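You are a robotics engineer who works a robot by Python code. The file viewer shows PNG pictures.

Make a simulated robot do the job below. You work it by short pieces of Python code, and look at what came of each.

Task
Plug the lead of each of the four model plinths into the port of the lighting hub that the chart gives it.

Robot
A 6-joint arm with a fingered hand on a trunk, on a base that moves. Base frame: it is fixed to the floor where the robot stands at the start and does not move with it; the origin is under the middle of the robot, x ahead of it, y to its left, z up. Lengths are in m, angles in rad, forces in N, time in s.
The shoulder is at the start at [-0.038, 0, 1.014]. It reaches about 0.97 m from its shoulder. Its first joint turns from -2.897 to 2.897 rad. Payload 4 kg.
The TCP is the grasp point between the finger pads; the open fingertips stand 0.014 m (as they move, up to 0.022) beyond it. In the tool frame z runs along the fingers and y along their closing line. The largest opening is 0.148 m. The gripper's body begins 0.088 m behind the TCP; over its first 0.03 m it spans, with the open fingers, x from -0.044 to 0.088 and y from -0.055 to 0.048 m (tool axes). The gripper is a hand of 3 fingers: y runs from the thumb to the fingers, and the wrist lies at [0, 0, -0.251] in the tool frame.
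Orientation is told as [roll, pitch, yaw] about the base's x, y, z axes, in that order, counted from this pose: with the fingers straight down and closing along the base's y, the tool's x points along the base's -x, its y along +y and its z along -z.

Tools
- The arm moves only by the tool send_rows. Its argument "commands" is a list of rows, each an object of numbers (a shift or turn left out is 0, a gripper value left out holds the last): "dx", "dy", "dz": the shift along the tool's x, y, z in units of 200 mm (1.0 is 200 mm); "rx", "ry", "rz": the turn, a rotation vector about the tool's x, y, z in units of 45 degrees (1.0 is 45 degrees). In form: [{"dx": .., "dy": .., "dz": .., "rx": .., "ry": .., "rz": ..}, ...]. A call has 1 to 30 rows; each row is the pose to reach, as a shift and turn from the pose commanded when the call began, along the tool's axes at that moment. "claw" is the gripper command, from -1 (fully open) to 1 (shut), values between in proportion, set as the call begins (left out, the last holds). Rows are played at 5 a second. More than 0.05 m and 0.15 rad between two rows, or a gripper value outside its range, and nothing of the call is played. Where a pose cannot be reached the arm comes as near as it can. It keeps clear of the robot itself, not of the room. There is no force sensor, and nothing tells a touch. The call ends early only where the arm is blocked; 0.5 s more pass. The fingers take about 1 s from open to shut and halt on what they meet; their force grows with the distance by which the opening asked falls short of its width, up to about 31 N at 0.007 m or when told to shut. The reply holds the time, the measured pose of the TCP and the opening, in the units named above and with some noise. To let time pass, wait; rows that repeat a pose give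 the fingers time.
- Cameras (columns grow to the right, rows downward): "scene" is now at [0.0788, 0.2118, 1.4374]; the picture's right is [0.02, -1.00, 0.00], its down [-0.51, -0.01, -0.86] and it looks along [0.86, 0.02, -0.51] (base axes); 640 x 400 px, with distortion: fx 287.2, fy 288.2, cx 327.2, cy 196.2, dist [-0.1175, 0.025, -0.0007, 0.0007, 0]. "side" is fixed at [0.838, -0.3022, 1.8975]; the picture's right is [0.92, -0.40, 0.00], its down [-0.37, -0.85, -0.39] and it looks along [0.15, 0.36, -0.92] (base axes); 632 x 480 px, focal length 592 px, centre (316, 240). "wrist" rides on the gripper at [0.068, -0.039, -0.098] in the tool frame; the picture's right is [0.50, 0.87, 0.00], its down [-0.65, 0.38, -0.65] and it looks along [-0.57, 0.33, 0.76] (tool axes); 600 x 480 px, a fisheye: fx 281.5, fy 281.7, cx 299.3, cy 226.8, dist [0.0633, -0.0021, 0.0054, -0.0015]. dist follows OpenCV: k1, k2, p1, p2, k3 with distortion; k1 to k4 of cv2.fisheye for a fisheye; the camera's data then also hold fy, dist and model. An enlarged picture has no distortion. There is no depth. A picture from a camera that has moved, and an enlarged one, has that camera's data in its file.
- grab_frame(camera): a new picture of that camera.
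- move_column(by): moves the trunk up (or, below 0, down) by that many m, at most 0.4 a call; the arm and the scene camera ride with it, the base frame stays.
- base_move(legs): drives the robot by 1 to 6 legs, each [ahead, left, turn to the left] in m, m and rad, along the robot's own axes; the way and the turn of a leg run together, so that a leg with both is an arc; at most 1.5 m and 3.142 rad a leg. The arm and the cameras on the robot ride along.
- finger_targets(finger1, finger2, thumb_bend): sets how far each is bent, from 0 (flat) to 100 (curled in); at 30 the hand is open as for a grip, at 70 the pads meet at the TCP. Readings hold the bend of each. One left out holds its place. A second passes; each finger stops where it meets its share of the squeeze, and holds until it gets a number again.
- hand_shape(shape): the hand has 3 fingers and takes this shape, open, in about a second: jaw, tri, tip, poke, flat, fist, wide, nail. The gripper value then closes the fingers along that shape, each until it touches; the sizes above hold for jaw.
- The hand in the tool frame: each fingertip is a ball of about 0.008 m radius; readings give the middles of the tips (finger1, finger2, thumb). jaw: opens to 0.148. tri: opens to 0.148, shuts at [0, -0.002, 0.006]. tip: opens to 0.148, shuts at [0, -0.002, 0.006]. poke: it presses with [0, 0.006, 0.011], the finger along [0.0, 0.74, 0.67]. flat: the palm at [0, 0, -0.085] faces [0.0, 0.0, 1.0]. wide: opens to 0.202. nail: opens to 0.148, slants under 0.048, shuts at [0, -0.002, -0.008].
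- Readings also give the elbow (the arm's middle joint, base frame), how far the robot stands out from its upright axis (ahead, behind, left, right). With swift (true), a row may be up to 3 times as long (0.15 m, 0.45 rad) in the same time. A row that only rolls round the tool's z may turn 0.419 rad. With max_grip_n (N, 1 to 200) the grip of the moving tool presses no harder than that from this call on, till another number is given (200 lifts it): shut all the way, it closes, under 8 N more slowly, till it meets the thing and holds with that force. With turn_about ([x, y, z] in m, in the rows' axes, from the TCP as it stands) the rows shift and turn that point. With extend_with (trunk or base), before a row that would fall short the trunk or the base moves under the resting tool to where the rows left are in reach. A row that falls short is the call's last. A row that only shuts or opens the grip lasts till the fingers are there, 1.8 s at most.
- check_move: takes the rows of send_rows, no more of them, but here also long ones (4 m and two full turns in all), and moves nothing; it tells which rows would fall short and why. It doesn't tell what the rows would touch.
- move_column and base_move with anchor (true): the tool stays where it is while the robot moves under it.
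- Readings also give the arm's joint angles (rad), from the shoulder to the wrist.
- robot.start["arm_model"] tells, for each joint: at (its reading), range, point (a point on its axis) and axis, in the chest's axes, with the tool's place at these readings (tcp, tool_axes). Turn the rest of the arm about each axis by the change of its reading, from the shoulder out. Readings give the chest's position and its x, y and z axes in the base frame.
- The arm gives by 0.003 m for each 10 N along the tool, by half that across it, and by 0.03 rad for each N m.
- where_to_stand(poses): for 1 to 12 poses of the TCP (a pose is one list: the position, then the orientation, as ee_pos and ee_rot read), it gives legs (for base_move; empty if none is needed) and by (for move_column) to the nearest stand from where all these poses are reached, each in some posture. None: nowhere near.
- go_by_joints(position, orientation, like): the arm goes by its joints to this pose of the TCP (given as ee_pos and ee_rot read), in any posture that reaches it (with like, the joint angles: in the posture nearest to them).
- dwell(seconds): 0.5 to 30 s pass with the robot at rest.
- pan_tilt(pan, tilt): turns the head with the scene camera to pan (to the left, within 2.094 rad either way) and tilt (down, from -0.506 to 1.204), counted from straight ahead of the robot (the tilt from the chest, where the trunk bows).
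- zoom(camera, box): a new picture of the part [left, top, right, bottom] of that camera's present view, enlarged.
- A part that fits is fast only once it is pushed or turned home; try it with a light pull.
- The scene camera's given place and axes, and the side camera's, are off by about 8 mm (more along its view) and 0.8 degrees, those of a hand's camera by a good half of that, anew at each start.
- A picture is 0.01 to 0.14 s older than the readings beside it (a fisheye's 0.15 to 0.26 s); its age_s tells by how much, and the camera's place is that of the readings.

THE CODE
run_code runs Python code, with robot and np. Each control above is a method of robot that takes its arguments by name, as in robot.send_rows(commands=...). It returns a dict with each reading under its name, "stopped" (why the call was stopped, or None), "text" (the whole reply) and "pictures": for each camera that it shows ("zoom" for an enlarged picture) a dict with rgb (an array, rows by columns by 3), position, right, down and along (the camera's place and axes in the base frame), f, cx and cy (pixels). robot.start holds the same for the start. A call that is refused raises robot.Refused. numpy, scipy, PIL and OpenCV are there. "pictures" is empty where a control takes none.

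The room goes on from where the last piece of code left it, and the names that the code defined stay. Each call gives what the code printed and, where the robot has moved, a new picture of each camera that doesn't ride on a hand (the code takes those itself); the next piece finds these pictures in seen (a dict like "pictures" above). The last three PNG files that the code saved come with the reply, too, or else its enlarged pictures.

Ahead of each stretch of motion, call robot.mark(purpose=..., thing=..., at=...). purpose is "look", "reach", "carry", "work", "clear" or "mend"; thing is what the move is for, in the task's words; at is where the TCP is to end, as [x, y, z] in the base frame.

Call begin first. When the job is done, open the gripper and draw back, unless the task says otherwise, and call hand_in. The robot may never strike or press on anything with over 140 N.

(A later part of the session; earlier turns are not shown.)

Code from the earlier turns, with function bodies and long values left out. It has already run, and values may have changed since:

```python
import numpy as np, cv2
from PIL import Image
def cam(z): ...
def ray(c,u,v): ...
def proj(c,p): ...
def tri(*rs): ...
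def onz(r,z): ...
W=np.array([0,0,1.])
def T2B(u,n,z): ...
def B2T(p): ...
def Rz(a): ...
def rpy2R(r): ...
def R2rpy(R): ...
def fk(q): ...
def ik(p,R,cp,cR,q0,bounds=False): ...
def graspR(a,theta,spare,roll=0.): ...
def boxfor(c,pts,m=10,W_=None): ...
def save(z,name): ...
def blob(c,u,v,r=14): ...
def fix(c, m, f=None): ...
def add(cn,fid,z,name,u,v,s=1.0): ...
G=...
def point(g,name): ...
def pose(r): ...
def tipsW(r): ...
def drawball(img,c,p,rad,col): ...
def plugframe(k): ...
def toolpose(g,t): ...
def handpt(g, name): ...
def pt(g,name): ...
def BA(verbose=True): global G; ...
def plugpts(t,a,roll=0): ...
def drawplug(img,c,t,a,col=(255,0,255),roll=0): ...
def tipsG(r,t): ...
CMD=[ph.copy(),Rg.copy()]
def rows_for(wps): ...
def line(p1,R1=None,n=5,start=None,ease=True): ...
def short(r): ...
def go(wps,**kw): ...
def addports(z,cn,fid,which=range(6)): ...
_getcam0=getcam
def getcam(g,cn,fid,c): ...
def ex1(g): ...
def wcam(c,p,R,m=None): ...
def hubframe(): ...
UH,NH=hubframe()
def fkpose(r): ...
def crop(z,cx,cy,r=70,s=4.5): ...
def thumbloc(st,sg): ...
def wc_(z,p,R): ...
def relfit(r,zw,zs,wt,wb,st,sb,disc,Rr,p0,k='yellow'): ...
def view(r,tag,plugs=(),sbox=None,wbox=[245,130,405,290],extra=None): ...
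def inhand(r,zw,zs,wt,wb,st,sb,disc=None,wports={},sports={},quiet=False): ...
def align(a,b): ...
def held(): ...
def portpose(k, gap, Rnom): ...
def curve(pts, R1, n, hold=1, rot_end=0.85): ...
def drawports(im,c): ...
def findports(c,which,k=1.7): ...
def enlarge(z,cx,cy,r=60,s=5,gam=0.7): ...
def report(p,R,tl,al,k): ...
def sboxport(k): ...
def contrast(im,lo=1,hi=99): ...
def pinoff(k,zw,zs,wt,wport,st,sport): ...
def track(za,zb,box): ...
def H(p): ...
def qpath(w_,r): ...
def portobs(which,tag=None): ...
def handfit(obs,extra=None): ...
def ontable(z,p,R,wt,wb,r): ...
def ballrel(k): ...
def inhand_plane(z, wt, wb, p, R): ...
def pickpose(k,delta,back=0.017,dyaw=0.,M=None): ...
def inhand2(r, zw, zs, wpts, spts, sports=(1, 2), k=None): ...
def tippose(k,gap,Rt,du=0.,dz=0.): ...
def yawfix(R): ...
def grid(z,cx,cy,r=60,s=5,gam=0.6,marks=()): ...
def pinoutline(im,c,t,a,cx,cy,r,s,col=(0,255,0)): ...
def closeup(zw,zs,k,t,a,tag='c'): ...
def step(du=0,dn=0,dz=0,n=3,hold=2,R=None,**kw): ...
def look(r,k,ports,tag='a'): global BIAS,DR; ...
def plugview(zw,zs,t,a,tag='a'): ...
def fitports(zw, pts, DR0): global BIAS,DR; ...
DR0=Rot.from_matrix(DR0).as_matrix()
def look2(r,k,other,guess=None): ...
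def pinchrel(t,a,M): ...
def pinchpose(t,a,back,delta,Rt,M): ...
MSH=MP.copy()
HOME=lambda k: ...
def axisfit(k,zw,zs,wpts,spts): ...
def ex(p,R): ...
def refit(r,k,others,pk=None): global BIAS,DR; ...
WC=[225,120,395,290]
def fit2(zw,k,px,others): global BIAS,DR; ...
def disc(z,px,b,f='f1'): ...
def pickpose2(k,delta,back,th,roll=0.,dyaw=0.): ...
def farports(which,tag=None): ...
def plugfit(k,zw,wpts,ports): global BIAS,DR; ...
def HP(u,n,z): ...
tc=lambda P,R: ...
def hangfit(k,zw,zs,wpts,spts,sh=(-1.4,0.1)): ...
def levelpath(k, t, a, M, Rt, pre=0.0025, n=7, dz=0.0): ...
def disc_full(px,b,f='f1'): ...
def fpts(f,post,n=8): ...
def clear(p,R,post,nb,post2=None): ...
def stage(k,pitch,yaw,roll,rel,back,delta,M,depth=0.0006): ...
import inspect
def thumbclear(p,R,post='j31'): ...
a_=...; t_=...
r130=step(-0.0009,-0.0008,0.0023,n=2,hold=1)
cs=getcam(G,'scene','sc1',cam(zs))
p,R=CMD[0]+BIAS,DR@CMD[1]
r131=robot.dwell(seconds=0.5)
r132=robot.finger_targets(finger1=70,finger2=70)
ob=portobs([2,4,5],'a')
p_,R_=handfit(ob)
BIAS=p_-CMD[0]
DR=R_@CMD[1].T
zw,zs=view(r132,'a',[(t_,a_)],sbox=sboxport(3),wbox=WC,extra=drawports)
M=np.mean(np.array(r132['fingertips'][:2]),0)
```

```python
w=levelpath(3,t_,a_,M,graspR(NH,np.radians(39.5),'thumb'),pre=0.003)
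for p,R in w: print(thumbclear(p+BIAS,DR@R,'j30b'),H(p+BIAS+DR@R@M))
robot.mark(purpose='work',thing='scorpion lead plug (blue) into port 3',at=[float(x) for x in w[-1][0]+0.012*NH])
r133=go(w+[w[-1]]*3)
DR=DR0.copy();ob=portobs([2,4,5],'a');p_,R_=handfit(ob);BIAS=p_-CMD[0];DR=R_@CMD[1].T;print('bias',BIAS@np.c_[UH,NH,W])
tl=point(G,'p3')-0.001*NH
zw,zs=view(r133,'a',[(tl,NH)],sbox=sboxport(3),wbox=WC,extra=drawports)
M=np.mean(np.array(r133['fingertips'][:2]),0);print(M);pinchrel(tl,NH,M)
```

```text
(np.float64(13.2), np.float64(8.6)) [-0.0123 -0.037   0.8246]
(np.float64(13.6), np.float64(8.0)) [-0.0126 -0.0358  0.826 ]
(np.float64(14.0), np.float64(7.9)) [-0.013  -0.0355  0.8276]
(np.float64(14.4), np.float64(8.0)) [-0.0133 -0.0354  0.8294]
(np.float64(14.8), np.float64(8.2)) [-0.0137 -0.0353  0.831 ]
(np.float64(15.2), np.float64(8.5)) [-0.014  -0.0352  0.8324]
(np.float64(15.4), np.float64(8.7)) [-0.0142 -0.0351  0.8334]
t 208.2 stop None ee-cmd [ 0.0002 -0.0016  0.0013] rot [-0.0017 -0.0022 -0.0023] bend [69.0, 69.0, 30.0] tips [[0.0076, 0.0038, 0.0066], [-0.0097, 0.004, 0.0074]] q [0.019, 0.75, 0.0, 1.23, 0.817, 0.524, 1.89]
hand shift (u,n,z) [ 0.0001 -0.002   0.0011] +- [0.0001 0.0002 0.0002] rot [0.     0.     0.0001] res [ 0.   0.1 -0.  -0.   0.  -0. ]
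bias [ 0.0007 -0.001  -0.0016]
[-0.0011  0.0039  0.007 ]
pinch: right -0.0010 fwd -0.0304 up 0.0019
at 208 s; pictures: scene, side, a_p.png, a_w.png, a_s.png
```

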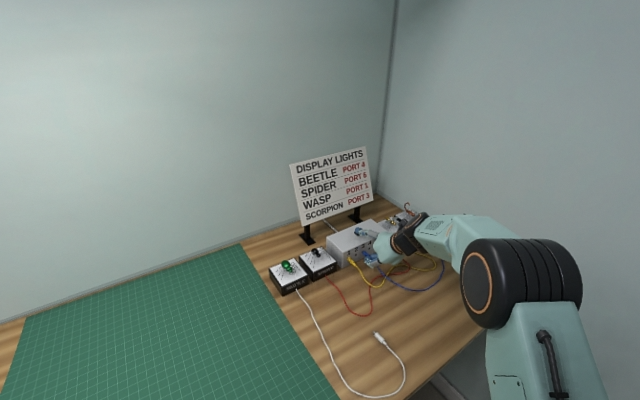

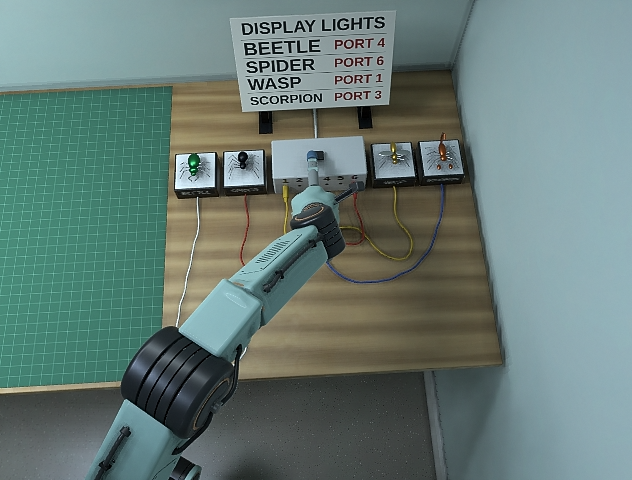

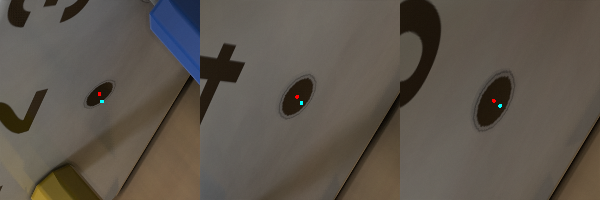

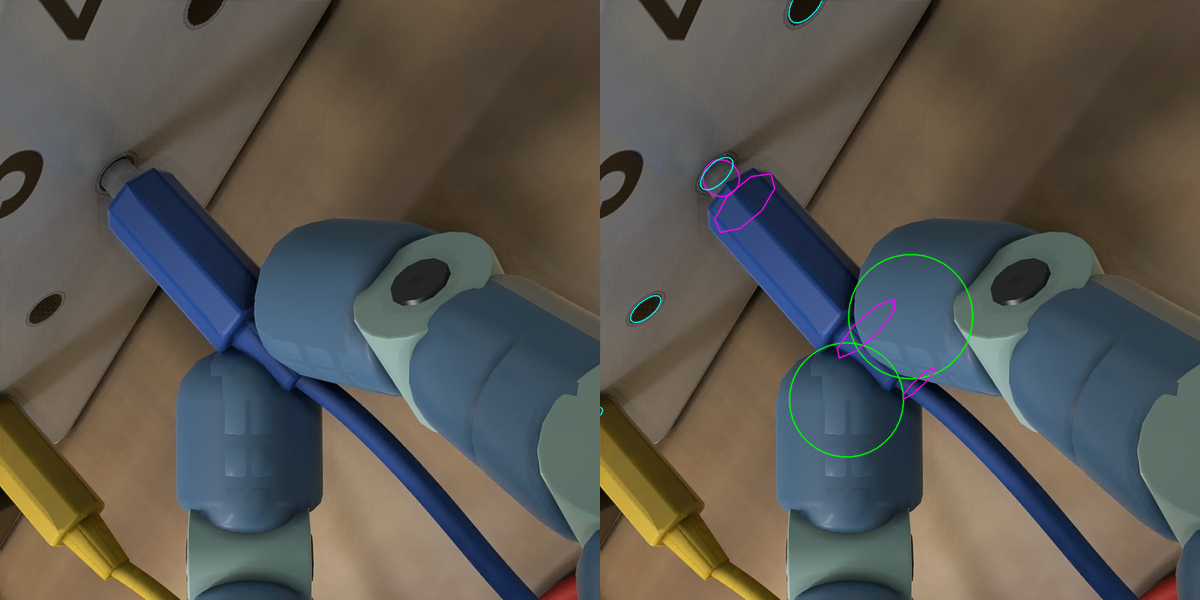

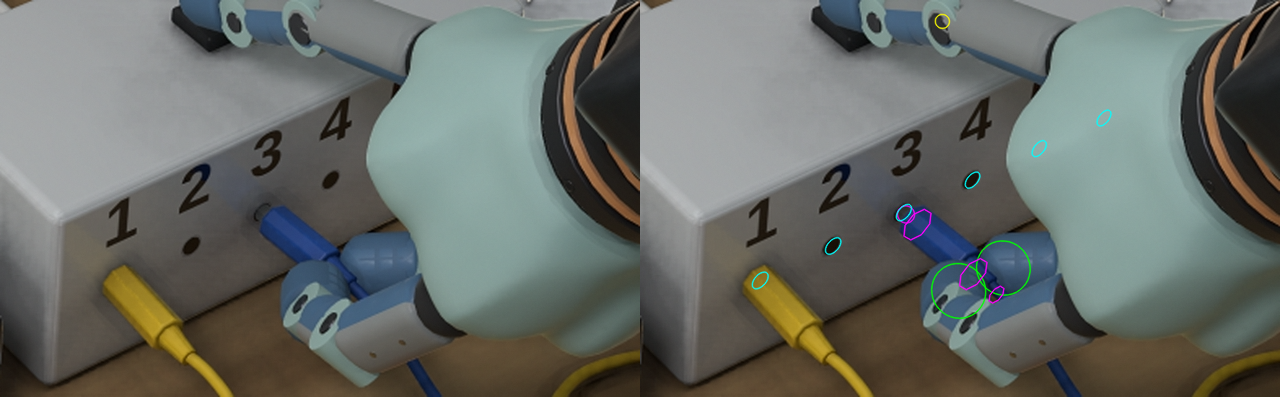

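```python
Image.fromarray(np.hstack([grid(zw,140,195,60,5),grid(zw,265,355,60,5)])).save('g.png')
Image.fromarray(np.hstack([grid(zs,275,225,37.5,8),grid(zs,340,275,37.5,8)])).save('h.png')
```

```text
at 208 s; pictures: g.png, h.png
```

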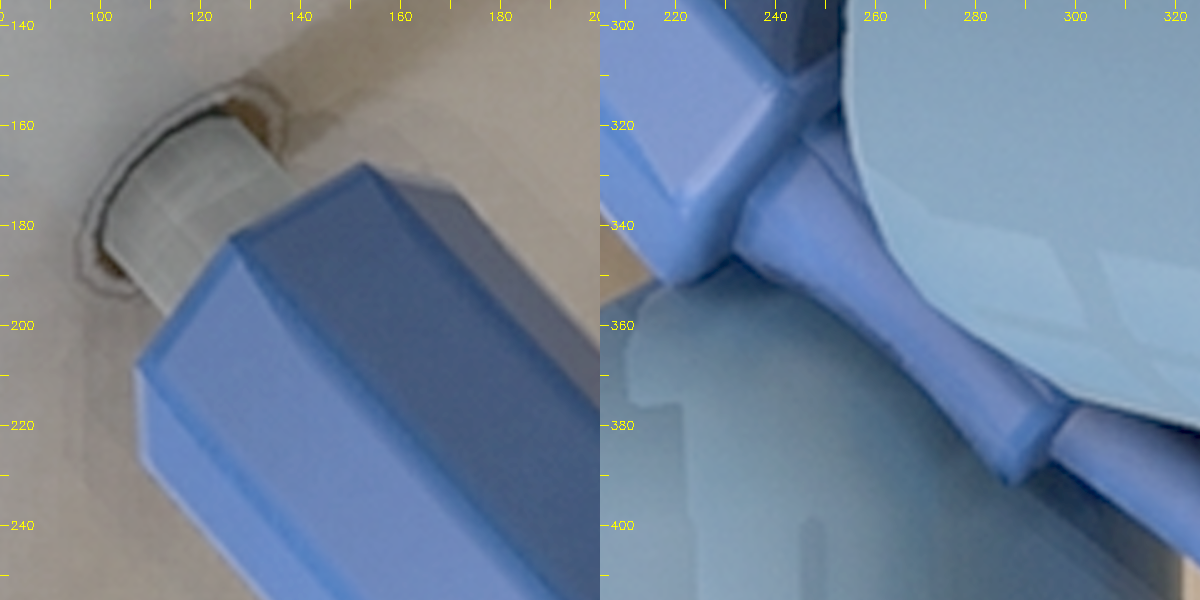

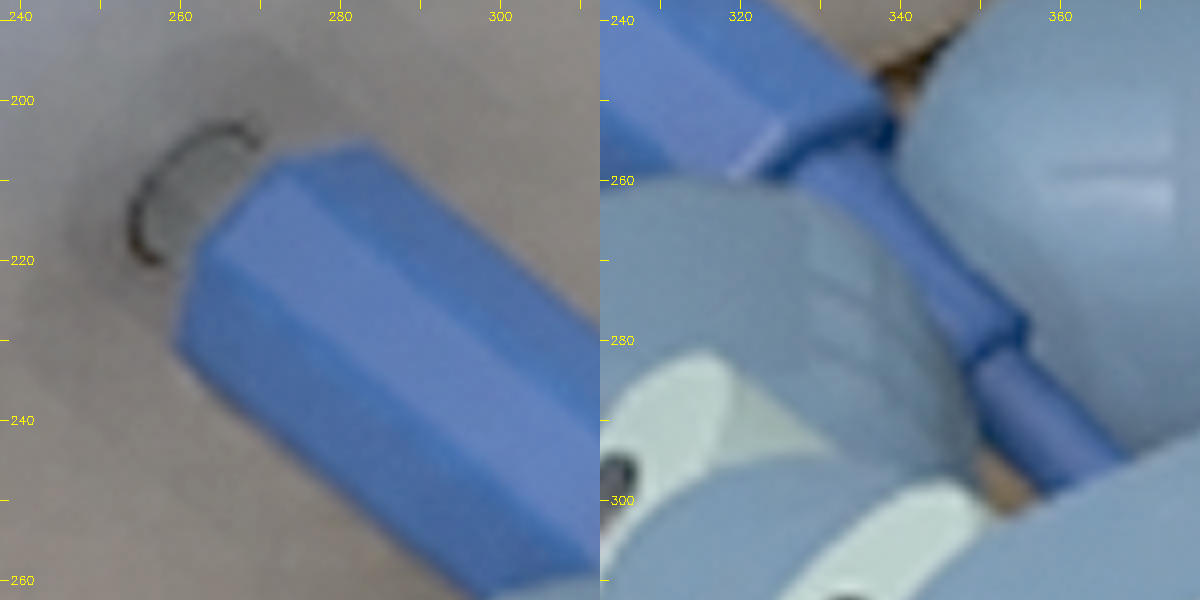

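```python
t2,a2=hangfit(3,zw,zs,{0.0055:(139.5,199.5),0.0415:(300,377.5)},{0.0055:(271.5,218),0.0415:(350,284)},sh=(-1.8,-0.3))
pinchrel(t2,a2,M);print('relief',H(t2-0.036*a2),'pinch',H(CMD[0]+BIAS+DR@CMD[1]@M))
```

```text
tip depth 0.0028 yaw 0.1 pitch -3.2 off [-0.0001  0.0001] res [-1.1 -0.9 -0.1  0.2  0.6  1.7  0.5  0.2 -0.2  0.2]
pinch: right -0.0010 fwd -0.0318 up -0.0003
relief [-0.0141 -0.0357  0.8349] pinch [-0.015  -0.0369  0.8347]
at 208 s; pictures: none, as the robot has not moved
```

```python
r134=step(0.0003,0.0065,-0.0007,n=4,hold=3)
DR=DR0.copy();ob=portobs([2,4,5],'a');p_,R_=handfit(ob);BIAS=p_-CMD[0];DR=R_@CMD[1].T;print('bias',BIAS@np.c_[UH,NH,W])
zw,zs=view(r134,'a',[HOME(3)],sbox=sboxport(3),wbox=WC,extra=drawports)
M=np.mean(np.array(r134['fingertips'][:2]),0);print(M);pinchrel(*HOME(3),M)
```

```text
t 209.7 stop None ee-cmd [ 0.0001 -0.0044  0.0018] rot [-0.0033 -0.0006 -0.0013] bend [68.0, 68.0, 30.0] tips [[0.0082, 0.0054, 0.006], [-0.009, 0.0059, 0.0074]] q [0.014, 0.763, 0.0, 1.204, 0.791, 0.534, 1.92]
hand shift (u,n,z) [ 0.0004 -0.0023  0.0012] +- [0.0001 0.0002 0.0002] rot [0.0001 0.0001 0.    ] res [-0.   0.1 -0.  -0.   0.  -0. ]
bias [ 0.0011 -0.0033 -0.0004]
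[-0.0004  0.0057  0.0067]
pinch: right 0.0003 fwd -0.0343 up 0.0015
at 210 s; pictures: scene, side, a_p.png, a_w.png, a_s.png
```

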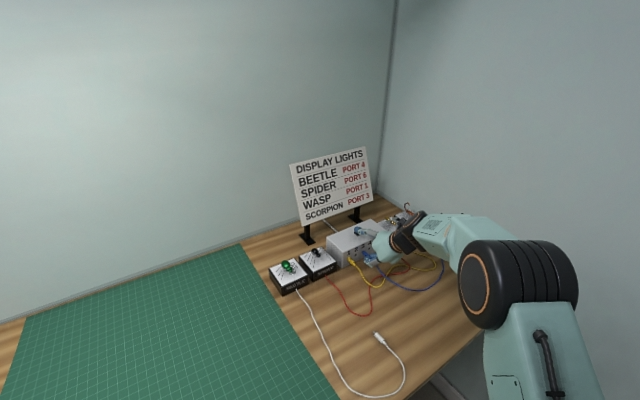

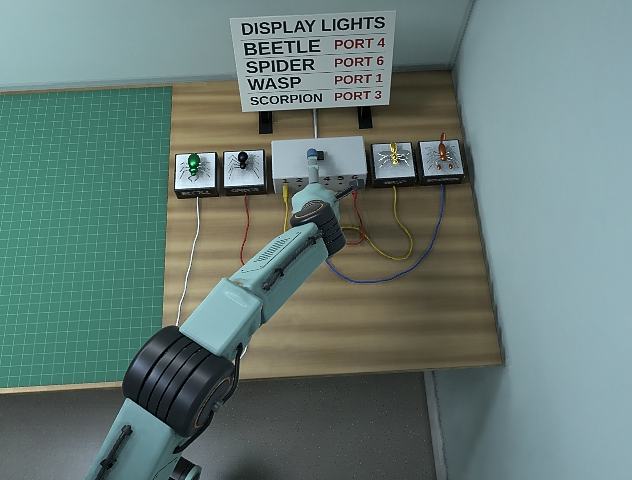

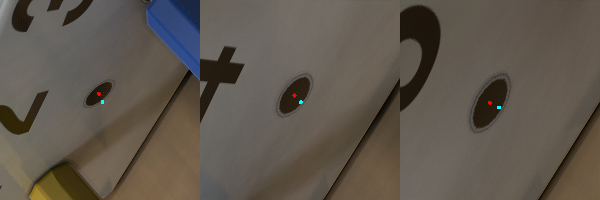

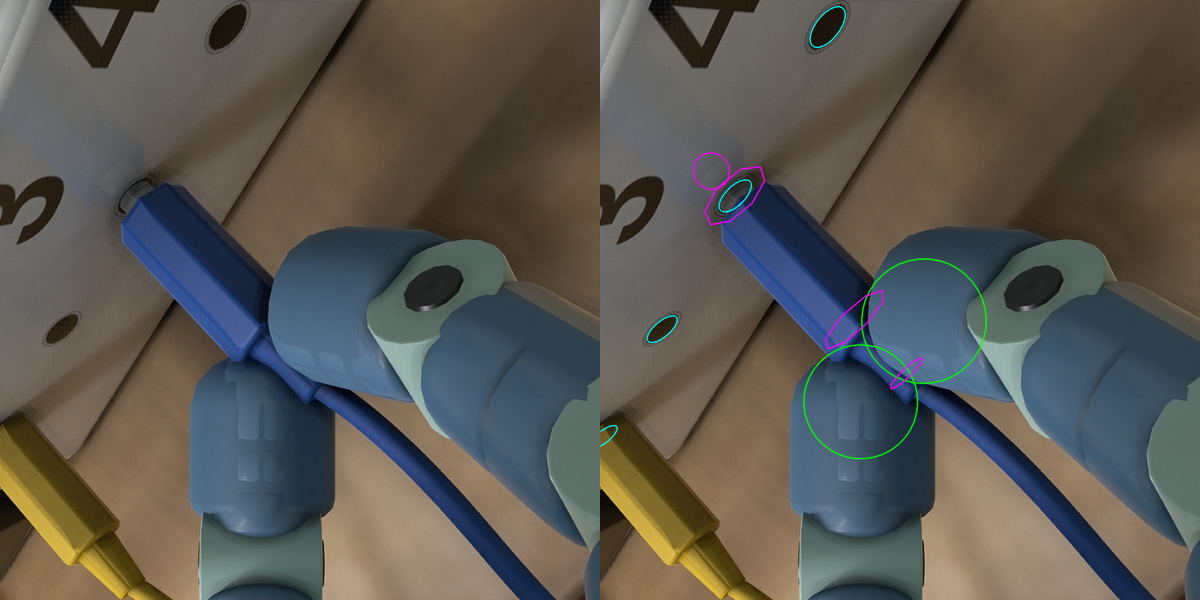

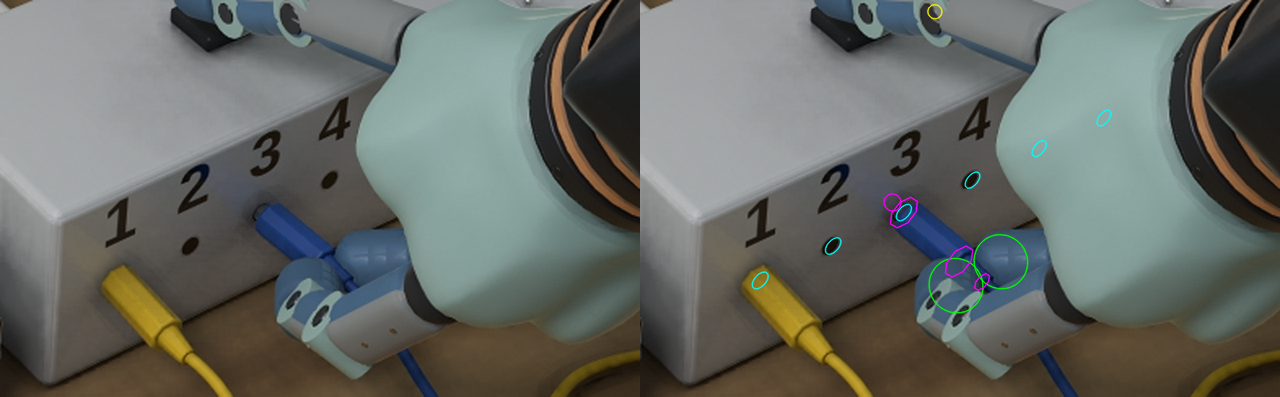

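```python
r135=step(-0.0003,0.0065,0.0,n=4,hold=3)
DR=DR0.copy();ob=portobs([2,4,5],'a');p_,R_=handfit(ob);BIAS=p_-CMD[0];DR=R_@CMD[1].T;print('bias',BIAS@np.c_[UH,NH,W])
zw,zs=view(r135,'a',[HOME(3)],sbox=sboxport(3),wbox=WC,extra=drawports)
M=np.mean(np.array(r135['fingertips'][:2]),0);print(M);pinchrel(*HOME(3),M)
```

```text
t 211.2 stop None ee-cmd [-0.0011 -0.0039  0.0016] rot [-0.0026  0.0013 -0.0033] bend [67.0, 68.0, 30.0] tips [[0.01, 0.0069, 0.0069], [-0.008, 0.0082, 0.006]] q [0.007, 0.778, 0.0, 1.176, 0.771, 0.538, 1.948]
hand shift (u,n,z) [-0.0005 -0.0004 -0.0015] +- [0.0001 0.0001 0.0002] rot [ 0.0002  0.0007 -0.0014] res [-0.1 -0.1 -0.1 -0.1  0.2  0.1]
bias [ 0.0006 -0.0037 -0.0019]
[0.001  0.0076 0.0065]
pinch: right 0.0009 fwd -0.0299 up -0.0011
at 211 s; pictures: scene, side, a_p.png, a_w.png, a_s.png
```

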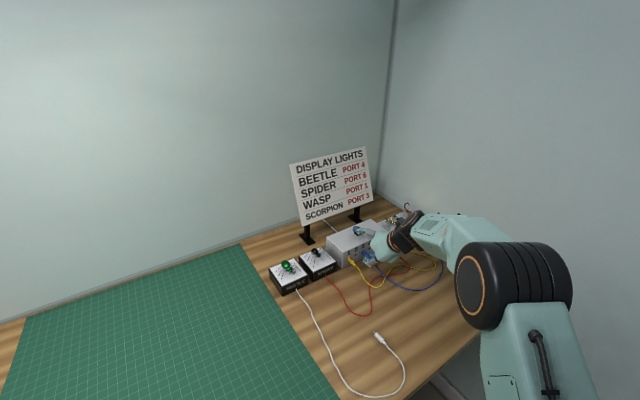

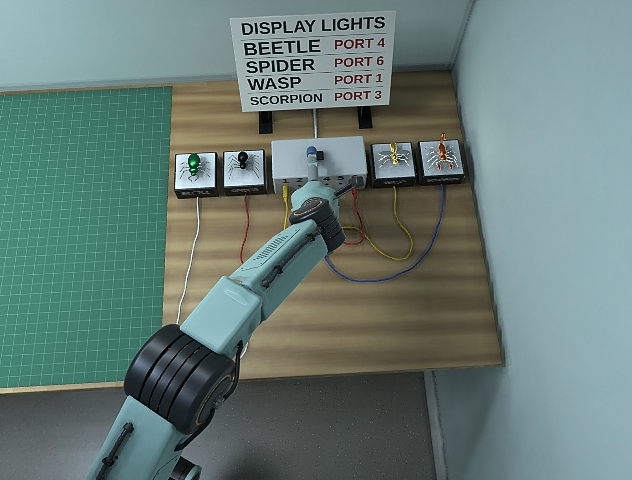

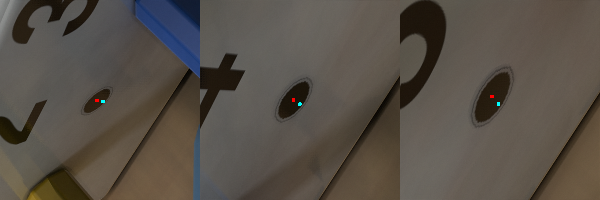

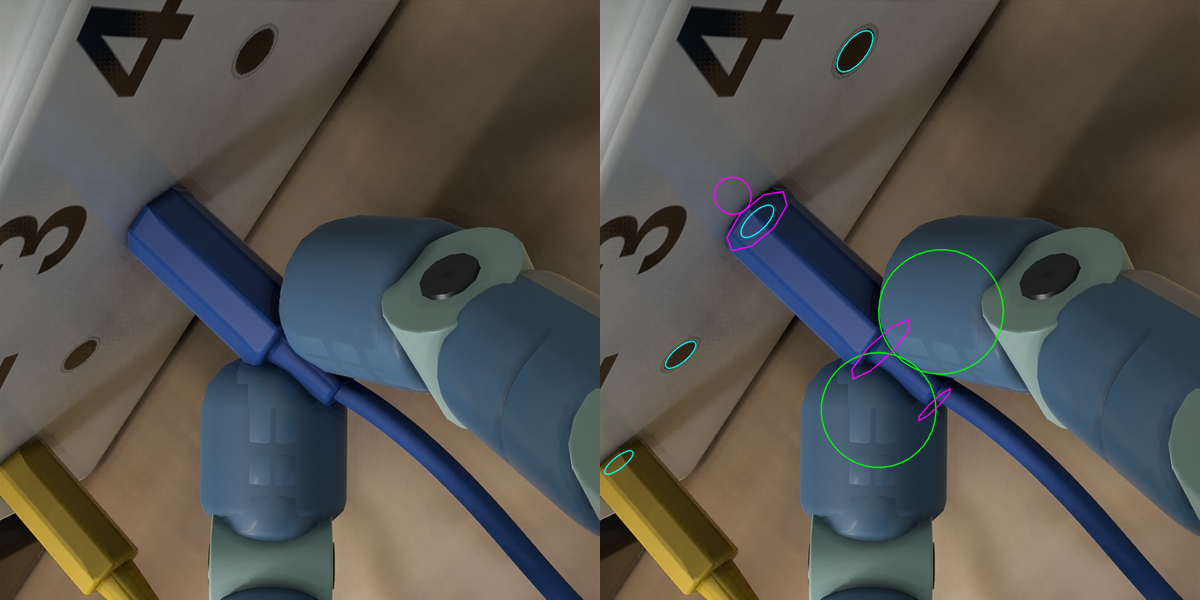

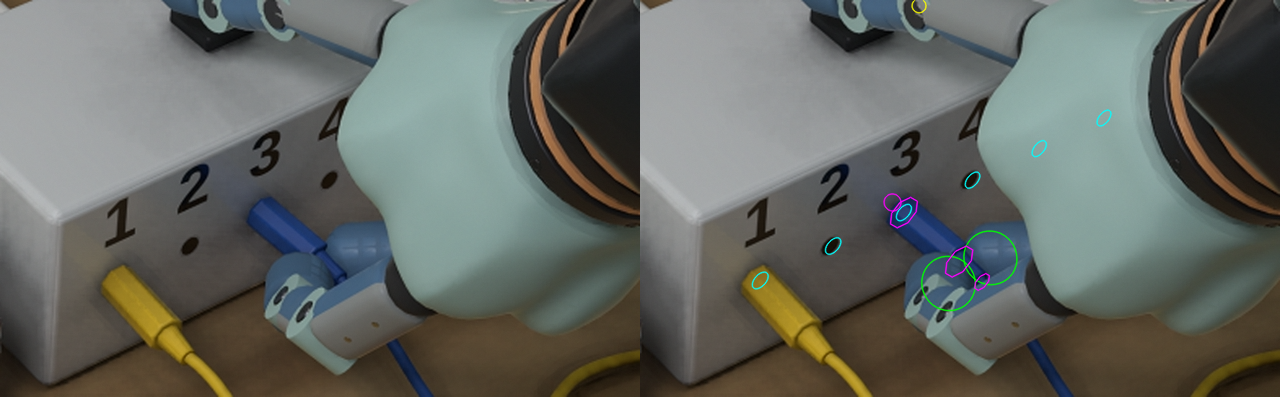

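```python
r136=step(0,-0.0115,-0.002,n=4,hold=3)
DR=DR0.copy();ob=portobs([2,4,5],'a');p_,R_=handfit(ob);BIAS=p_-CMD[0];DR=R_@CMD[1].T;print('bias',BIAS@np.c_[UH,NH,W])
zw,zs=view(r136,'a',[HOME(3)],sbox=sboxport(3),wbox=WC,extra=drawports)
M=np.mean(np.array(r136['fingertips'][:2]),0);print(M);pinchrel(*HOME(3),M)
```

```text
t 212.7 stop None ee-cmd [ 0.0005  0.0005 -0.0007] rot [ 0.0014 -0.0023 -0.0013] bend [69.0, 69.0, 30.0] tips [[0.0106, 0.0012, 0.0049], [-0.0088, 0.0043, 0.0058]] q [0.016, 0.763, 0.0, 1.218, 0.819, 0.524, 1.89]
hand shift (u,n,z) [-0.      0.005  -0.0002] +- [0.0001 0.0002 0.0002] rot [ 0.      0.     -0.0001] res [ 0.  -0.  -0.1 -0.1  0.   0.1]
bias [ 0.0006  0.0013 -0.0021]
[0.0009 0.0027 0.0053]
pinch: right 0.0008 fwd -0.0334 up 0.0006
at 213 s; pictures: scene, side, a_p.png, a_w.png, a_s.png
```

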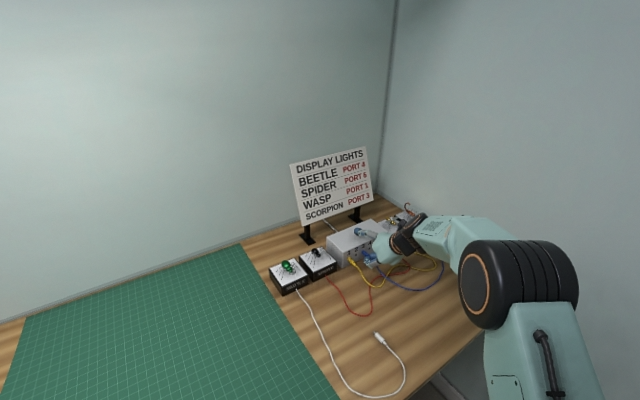

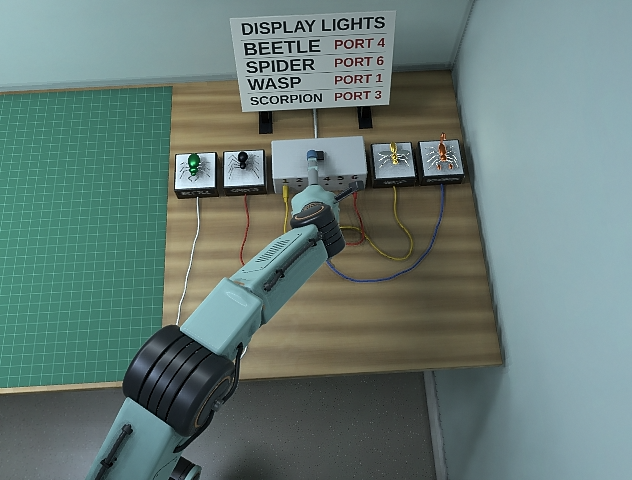

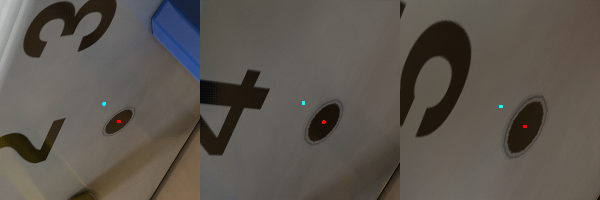

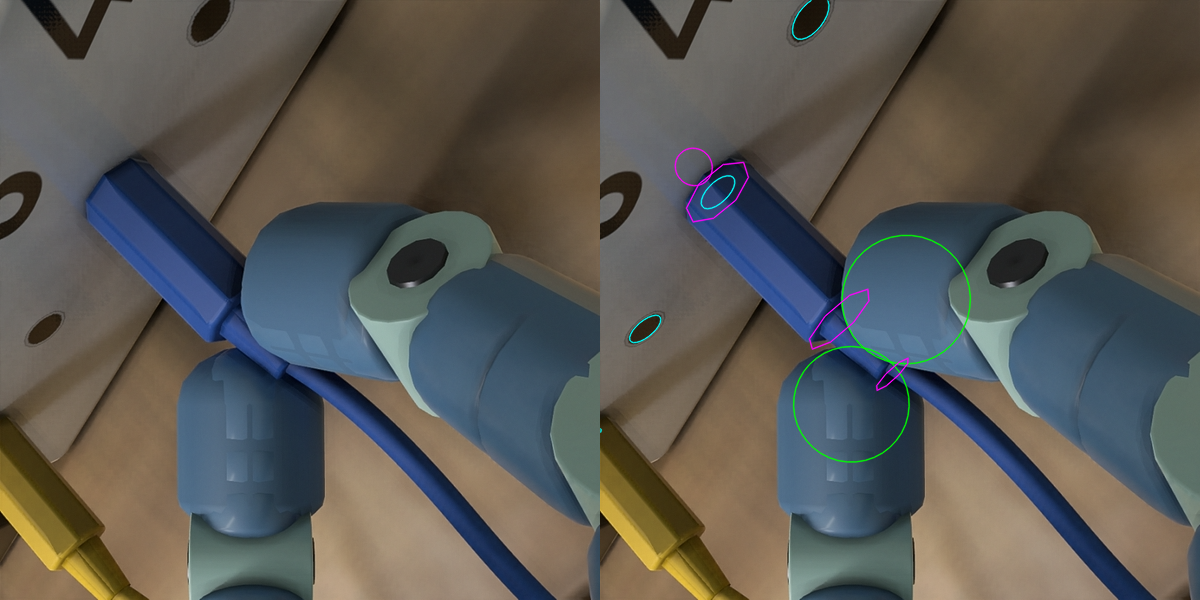

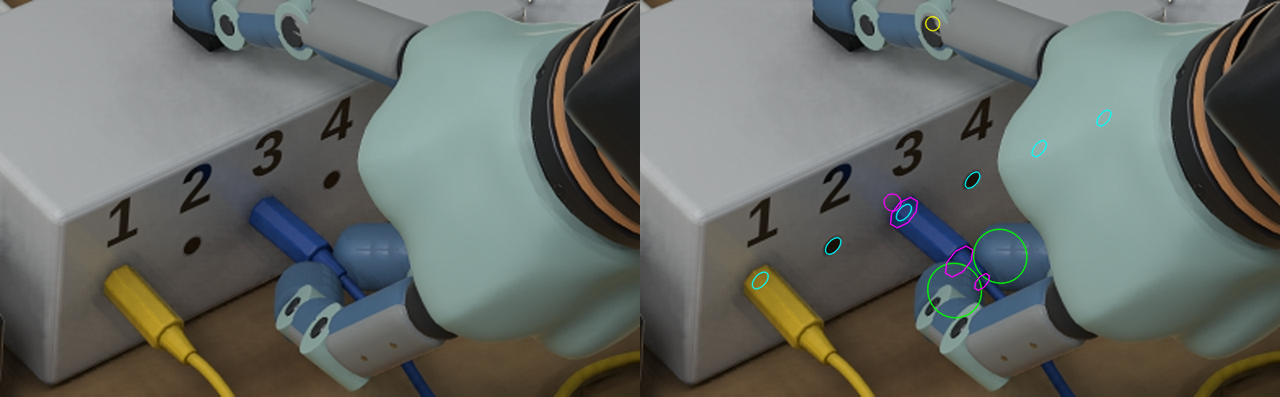

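```python
DRs,BIASs=DR.copy(),BIAS.copy()
DR=DR0.copy()
pk,Rk=pickpose2('white',0.004,0.0235,33,0)
a1=CMD[0]-0.008*NH+0.010*W; a2=CMD[0]-0.055*NH+0.028*W
hov=pk+0.041*W
w=curve([a1,a2,HP(-0.12,-0.19,0.872),hov],Rk,17,hold=0)
qpath(w,r136);print(H(pk))
zs_=robot.zoom(camera='side',box=[160,240,300,380]);save(zs_,'side.png')
```

```text
[0.02 0.75 1.23 0.82 0.53 1.89] 0.0 pinch [-0.0141 -0.0496  0.8438] thumb [-0.0142  0.0294  0.8912]
[0.02 0.73 1.25 0.81 0.53 1.89] 0.0 pinch [-0.0141 -0.0557  0.8503] thumb [-0.0143  0.0236  0.8973]
[0.03 0.7  1.29 0.82 0.54 1.87] 0.0 pinch [-0.014  -0.0667  0.8569] thumb [-0.0144  0.0128  0.9035]
[0.05 0.66 1.35 0.83 0.54 1.84] 0.0 pinch [-0.014  -0.0828  0.8637] thumb [-0.0146 -0.0029  0.9097]
[0.07 0.62 1.41 0.85 0.54 1.8 ] 0.0 pinch [-0.014  -0.1005  0.8679] thumb [-0.0148 -0.0202  0.9131]
[0.08 0.58 1.47 0.87 0.54 1.76] 0.0 pinch [-0.0175 -0.1166  0.8688] thumb [-0.0187 -0.0358  0.9132]
[0.08 0.54 1.55 0.9  0.52 1.72] 0.0 pinch [-0.0293 -0.1323  0.8696] thumb [-0.0307 -0.0511  0.9131]
[0.07 0.49 1.64 0.93 0.49 1.68] 0.0 pinch [-0.0476 -0.1476  0.8702] thumb [-0.0493 -0.0659  0.9129]
[0.05 0.44 1.73 0.97 0.46 1.65] 0.0 pinch [-0.0695 -0.1625  0.8707] thumb [-0.0715 -0.0804  0.9125]
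[0.03 0.39 1.82 1.   0.43 1.61] 0.0 pinch [-0.0915 -0.1774  0.8711] thumb [-0.0938 -0.0947  0.9119]
[0.01 0.34 1.9  1.04 0.4  1.58] 0.0 pinch [-0.1105 -0.1922  0.8713] thumb [-0.1131 -0.1092  0.9113]
[0.01 0.3  1.97 1.07 0.38 1.55] 0.0 pinch [-0.1243 -0.207   0.8709] thumb [-0.1272 -0.1236  0.9101]
[0.   0.28 2.02 1.12 0.37 1.49] 0.0 pinch [-0.1354 -0.2209  0.867 ] thumb [-0.1385 -0.1372  0.9054]
[-0.    0.26  2.08  1.21  0.35  1.39] 0.0 pinch [-0.1446 -0.2332  0.8613] thumb [-0.1477 -0.1494  0.8996]
[-0.    0.25  2.12  1.3   0.34  1.3 ] 0.0 pinch [-0.1516 -0.2431  0.8559] thumb [-0.1548 -0.1594  0.8942]
[-0.    0.25  2.15  1.36  0.33  1.23] 0.0 pinch [-0.1565 -0.2503  0.852 ] thumb [-0.1596 -0.1665  0.8903]
[-0.    0.24  2.17  1.4   0.33  1.19] 0.0 pinch [-0.159  -0.254   0.8499] thumb [-0.1621 -0.1703  0.8883]
[-0.1601 -0.2432  0.8094]
at 213 s; pictures: side.png
```

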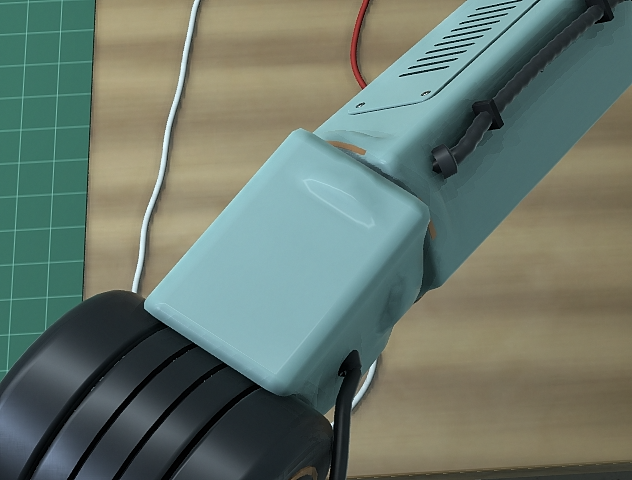

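```python
wt=w+line(pk,Rk,2,start=w[-1])
c=robot.check_move(commands=rows_for(wt));print(c['text'][:700])
print([j['range'] for j in robot.start['arm_model']['joints']] if 'joints' in robot.start['arm_model'] else robot.start['arm_model'])
```

```text
every row is in reach
fingertips at the last pose, as now bent (base frame): [[0.847, 0.037, 0.805], [0.828, 0.041, 0.802], [0.859, 0.11, 0.852]]
{'at': [0.38799, 0.14207, 0.0, 1.50639, 0.07505, 1.31493, -1.97135], 'range': [[-2.86234, 2.86234], [-1.46608, 2.05949], [0.0, 0.0], [0.03491, 2.56563], [-2.86234, 2.86234], [-2.00713, 2.00713], [-3.00197, 3.00197]], 'point': [[0.03, 0.0, -0.1675], [0.03, 0.0, 0.0], [0.0447, -0.006, 0.1112], [0.1139, -0.0343, 0.3653], [0.2187, -0.0771, 0.3946], [0.4356, -0.1658, 0.3764], [0.449, -0.1658, 0.3077]], 'axis': [[0.0, 0.0, -1.0], [0.3784, 0.9256, 0.0], [0.0, 0.0, 0.0], [0.3784, 0.9256, 0.0], [0.9229, -0.3773, -0.0774], [0.3827, 0.9208, 0.0748], [0.1918, 0.0, -0.9814]], 'slides': [False, False, False, False, False, False, False], 'tcp': [0.4836, -0.1658, 0.1304], 'tool_axes': [[-0.9814, 0.0, -0.1918], [0.0, 1.0, 0.0], [0.1918, 0.0, -0.9814]]}
at 213 s; pictures: scene, side
```

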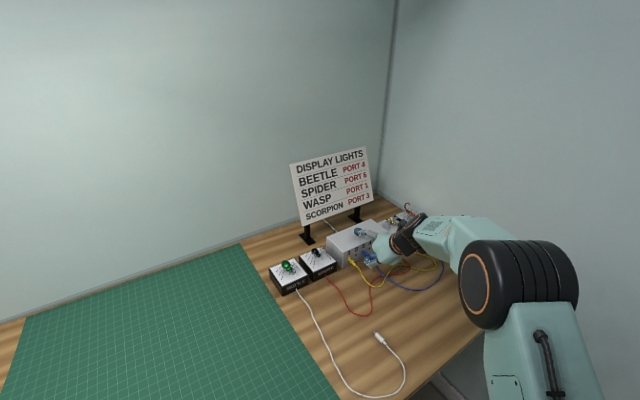

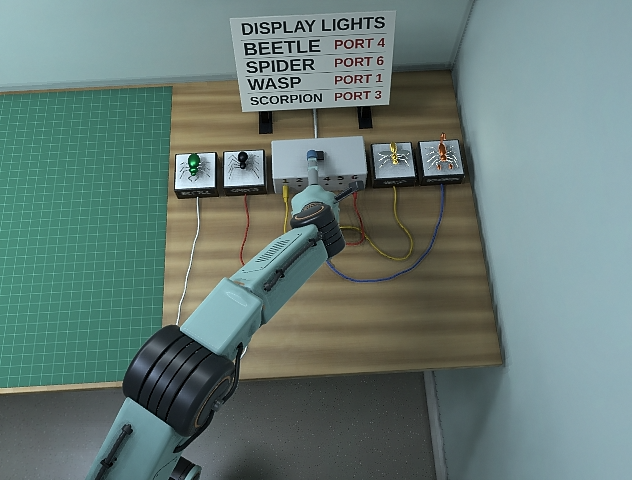

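```python
robot.mark(purpose='clear',thing='scorpion lead plug',at=[float(x) for x in a2])
r137=robot.finger_targets(finger1=63,finger2=63);short(r137)
r138=go(w[:5])
robot.mark(purpose='reach',thing='beetle lead plug (white)',at=[float(x) for x in pk])
r139=go(w[5:])
r140=robot.hand_shape(shape='nail');short(r140)
zs=robot.zoom(camera='scene',box=[335,230,425,305]);save(zs,'s.png')
zd=robot.zoom(camera='side',box=[265,165,385,285]);save(zd,'d.png')
```

```text
t 213.8 stop None ee-cmd [ 0.0006  0.0001 -0.0006] rot [ 0.0014 -0.0023 -0.0013] bend [63.0, 63.0, 30.0] tips [[0.0186, 0.0097, 0.0055], [-0.0176, 0.0102, 0.006]] q [0.016, 0.763, 0.0, 1.218, 0.819, 0.524, 1.89]
t 215.3 stop None ee-cmd [ 0.0001  0.001  -0.0018] rot [-0.0008 -0.0014 -0.0049] bend [63.0, 63.0, 30.0] tips [[0.0186, 0.0097, 0.0055], [-0.0176, 0.0102, 0.006]] q [0.065, 0.62, 0.0, 1.407, 0.85, 0.538, 1.806]
t 218.0 stop None ee-cmd [-0.0012 -0.0008  0.0006] rot [ 0.0043 -0.0023  0.0018] bend [63.0, 63.0, 30.0] tips [[0.0186, 0.0097, 0.0055], [-0.0176, 0.0102, 0.006]] q [0.0, 0.237, 0.0, 2.176, 1.424, 0.333, 1.164]
t 218.9 stop None ee-cmd [-0.0012 -0.0008  0.0005] rot [ 0.0043 -0.0023  0.0018] bend [31.0, 31.0, 30.0] tips [[0.0702, 0.0394, 0.0068], [-0.0696, 0.0402, 0.0056]] q [0.0, 0.239, 0.0, 2.176, 1.421, 0.333, 1.168]
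at 219 s; pictures: scene, side, s.png, d.png
```

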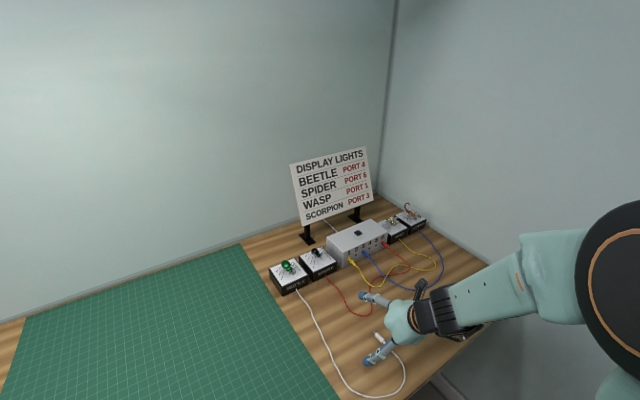

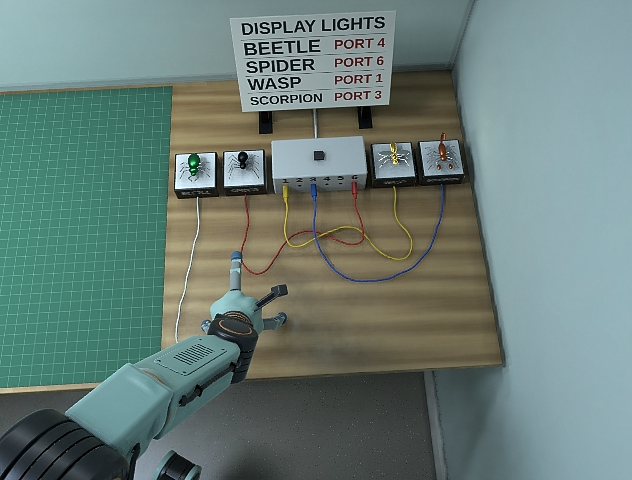

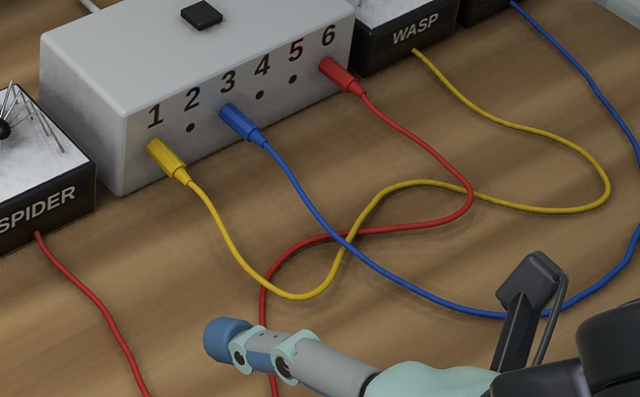

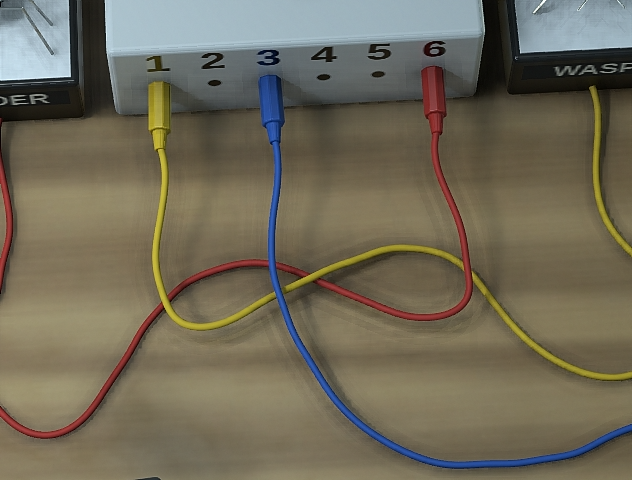

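```python
cs=getcam(G,'scene','sc1',cam(zs))
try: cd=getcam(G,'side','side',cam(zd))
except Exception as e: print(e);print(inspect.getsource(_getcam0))
for i in (2,4,5): print(i,proj(cs,point(G,f'p{i}')),proj(cd,point(G,f'p{i}')))
def ray(c,px):
    d=c['along']+(px[0]-c['cx'])/c['f']*c['right']+(px[1]-c['cy'])/c['f']*c['down'];return d/np.linalg.norm(d)
def tri_curve(dp,sp):
    sp=np.array(sp,float);S=np.vstack([np.linspace(sp[i],sp[i+1],30) for i in range(len(sp)-1)]);o=[]
    for px in dp:
        d=ray(cd,px);zz=np.linspace(0.795,0.84,181);P=[cd['position']+d*(z-cd['position'][2])/d[2] for z in zz]
        e=[np.linalg.norm(S-proj(cs,p),axis=1).min() for p in P];i=int(np.argmin(e));o.append(H(P[i]));print(np.round(o[-1],4),round(e[i],1))
    return np.array(o)
CB=tri_curve([(276,145),(277,160),(277,180),(275,200),(273,220),(272,240),(272,260),(275,280),(281,300),(289,325),(300,348),(320,380)],[(262,142),(266,146),(275,156),(287,170),(297,185),(308,202),(322,220),(340,240),(360,255),(380,271),(410,289),(450,306)])
print()
CR=tri_curve([(436,135),(437,150),(441,170),(449,192),(458,215),(465,245),(468,275),(467,298)],[(360,93),(364,98),(378,112),(400,128),(425,146),(450,168),(468,188),(470,202),(460,214)])
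```

```text
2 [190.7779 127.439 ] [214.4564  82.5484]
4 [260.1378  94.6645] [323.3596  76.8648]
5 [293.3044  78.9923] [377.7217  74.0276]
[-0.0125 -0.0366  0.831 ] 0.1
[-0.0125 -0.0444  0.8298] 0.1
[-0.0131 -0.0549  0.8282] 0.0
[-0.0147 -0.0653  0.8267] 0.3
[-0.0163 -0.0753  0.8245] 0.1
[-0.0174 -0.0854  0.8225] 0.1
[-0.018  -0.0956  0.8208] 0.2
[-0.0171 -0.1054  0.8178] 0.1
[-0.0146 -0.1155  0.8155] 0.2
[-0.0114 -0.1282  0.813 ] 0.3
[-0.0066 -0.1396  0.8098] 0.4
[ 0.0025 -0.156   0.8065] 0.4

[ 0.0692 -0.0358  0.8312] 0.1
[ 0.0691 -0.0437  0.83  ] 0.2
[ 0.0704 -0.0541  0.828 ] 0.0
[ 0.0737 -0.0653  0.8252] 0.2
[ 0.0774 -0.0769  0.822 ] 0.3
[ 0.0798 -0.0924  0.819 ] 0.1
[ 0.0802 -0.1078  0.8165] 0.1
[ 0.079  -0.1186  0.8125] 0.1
at 219 s; pictures: none, as the robot has not moved
```

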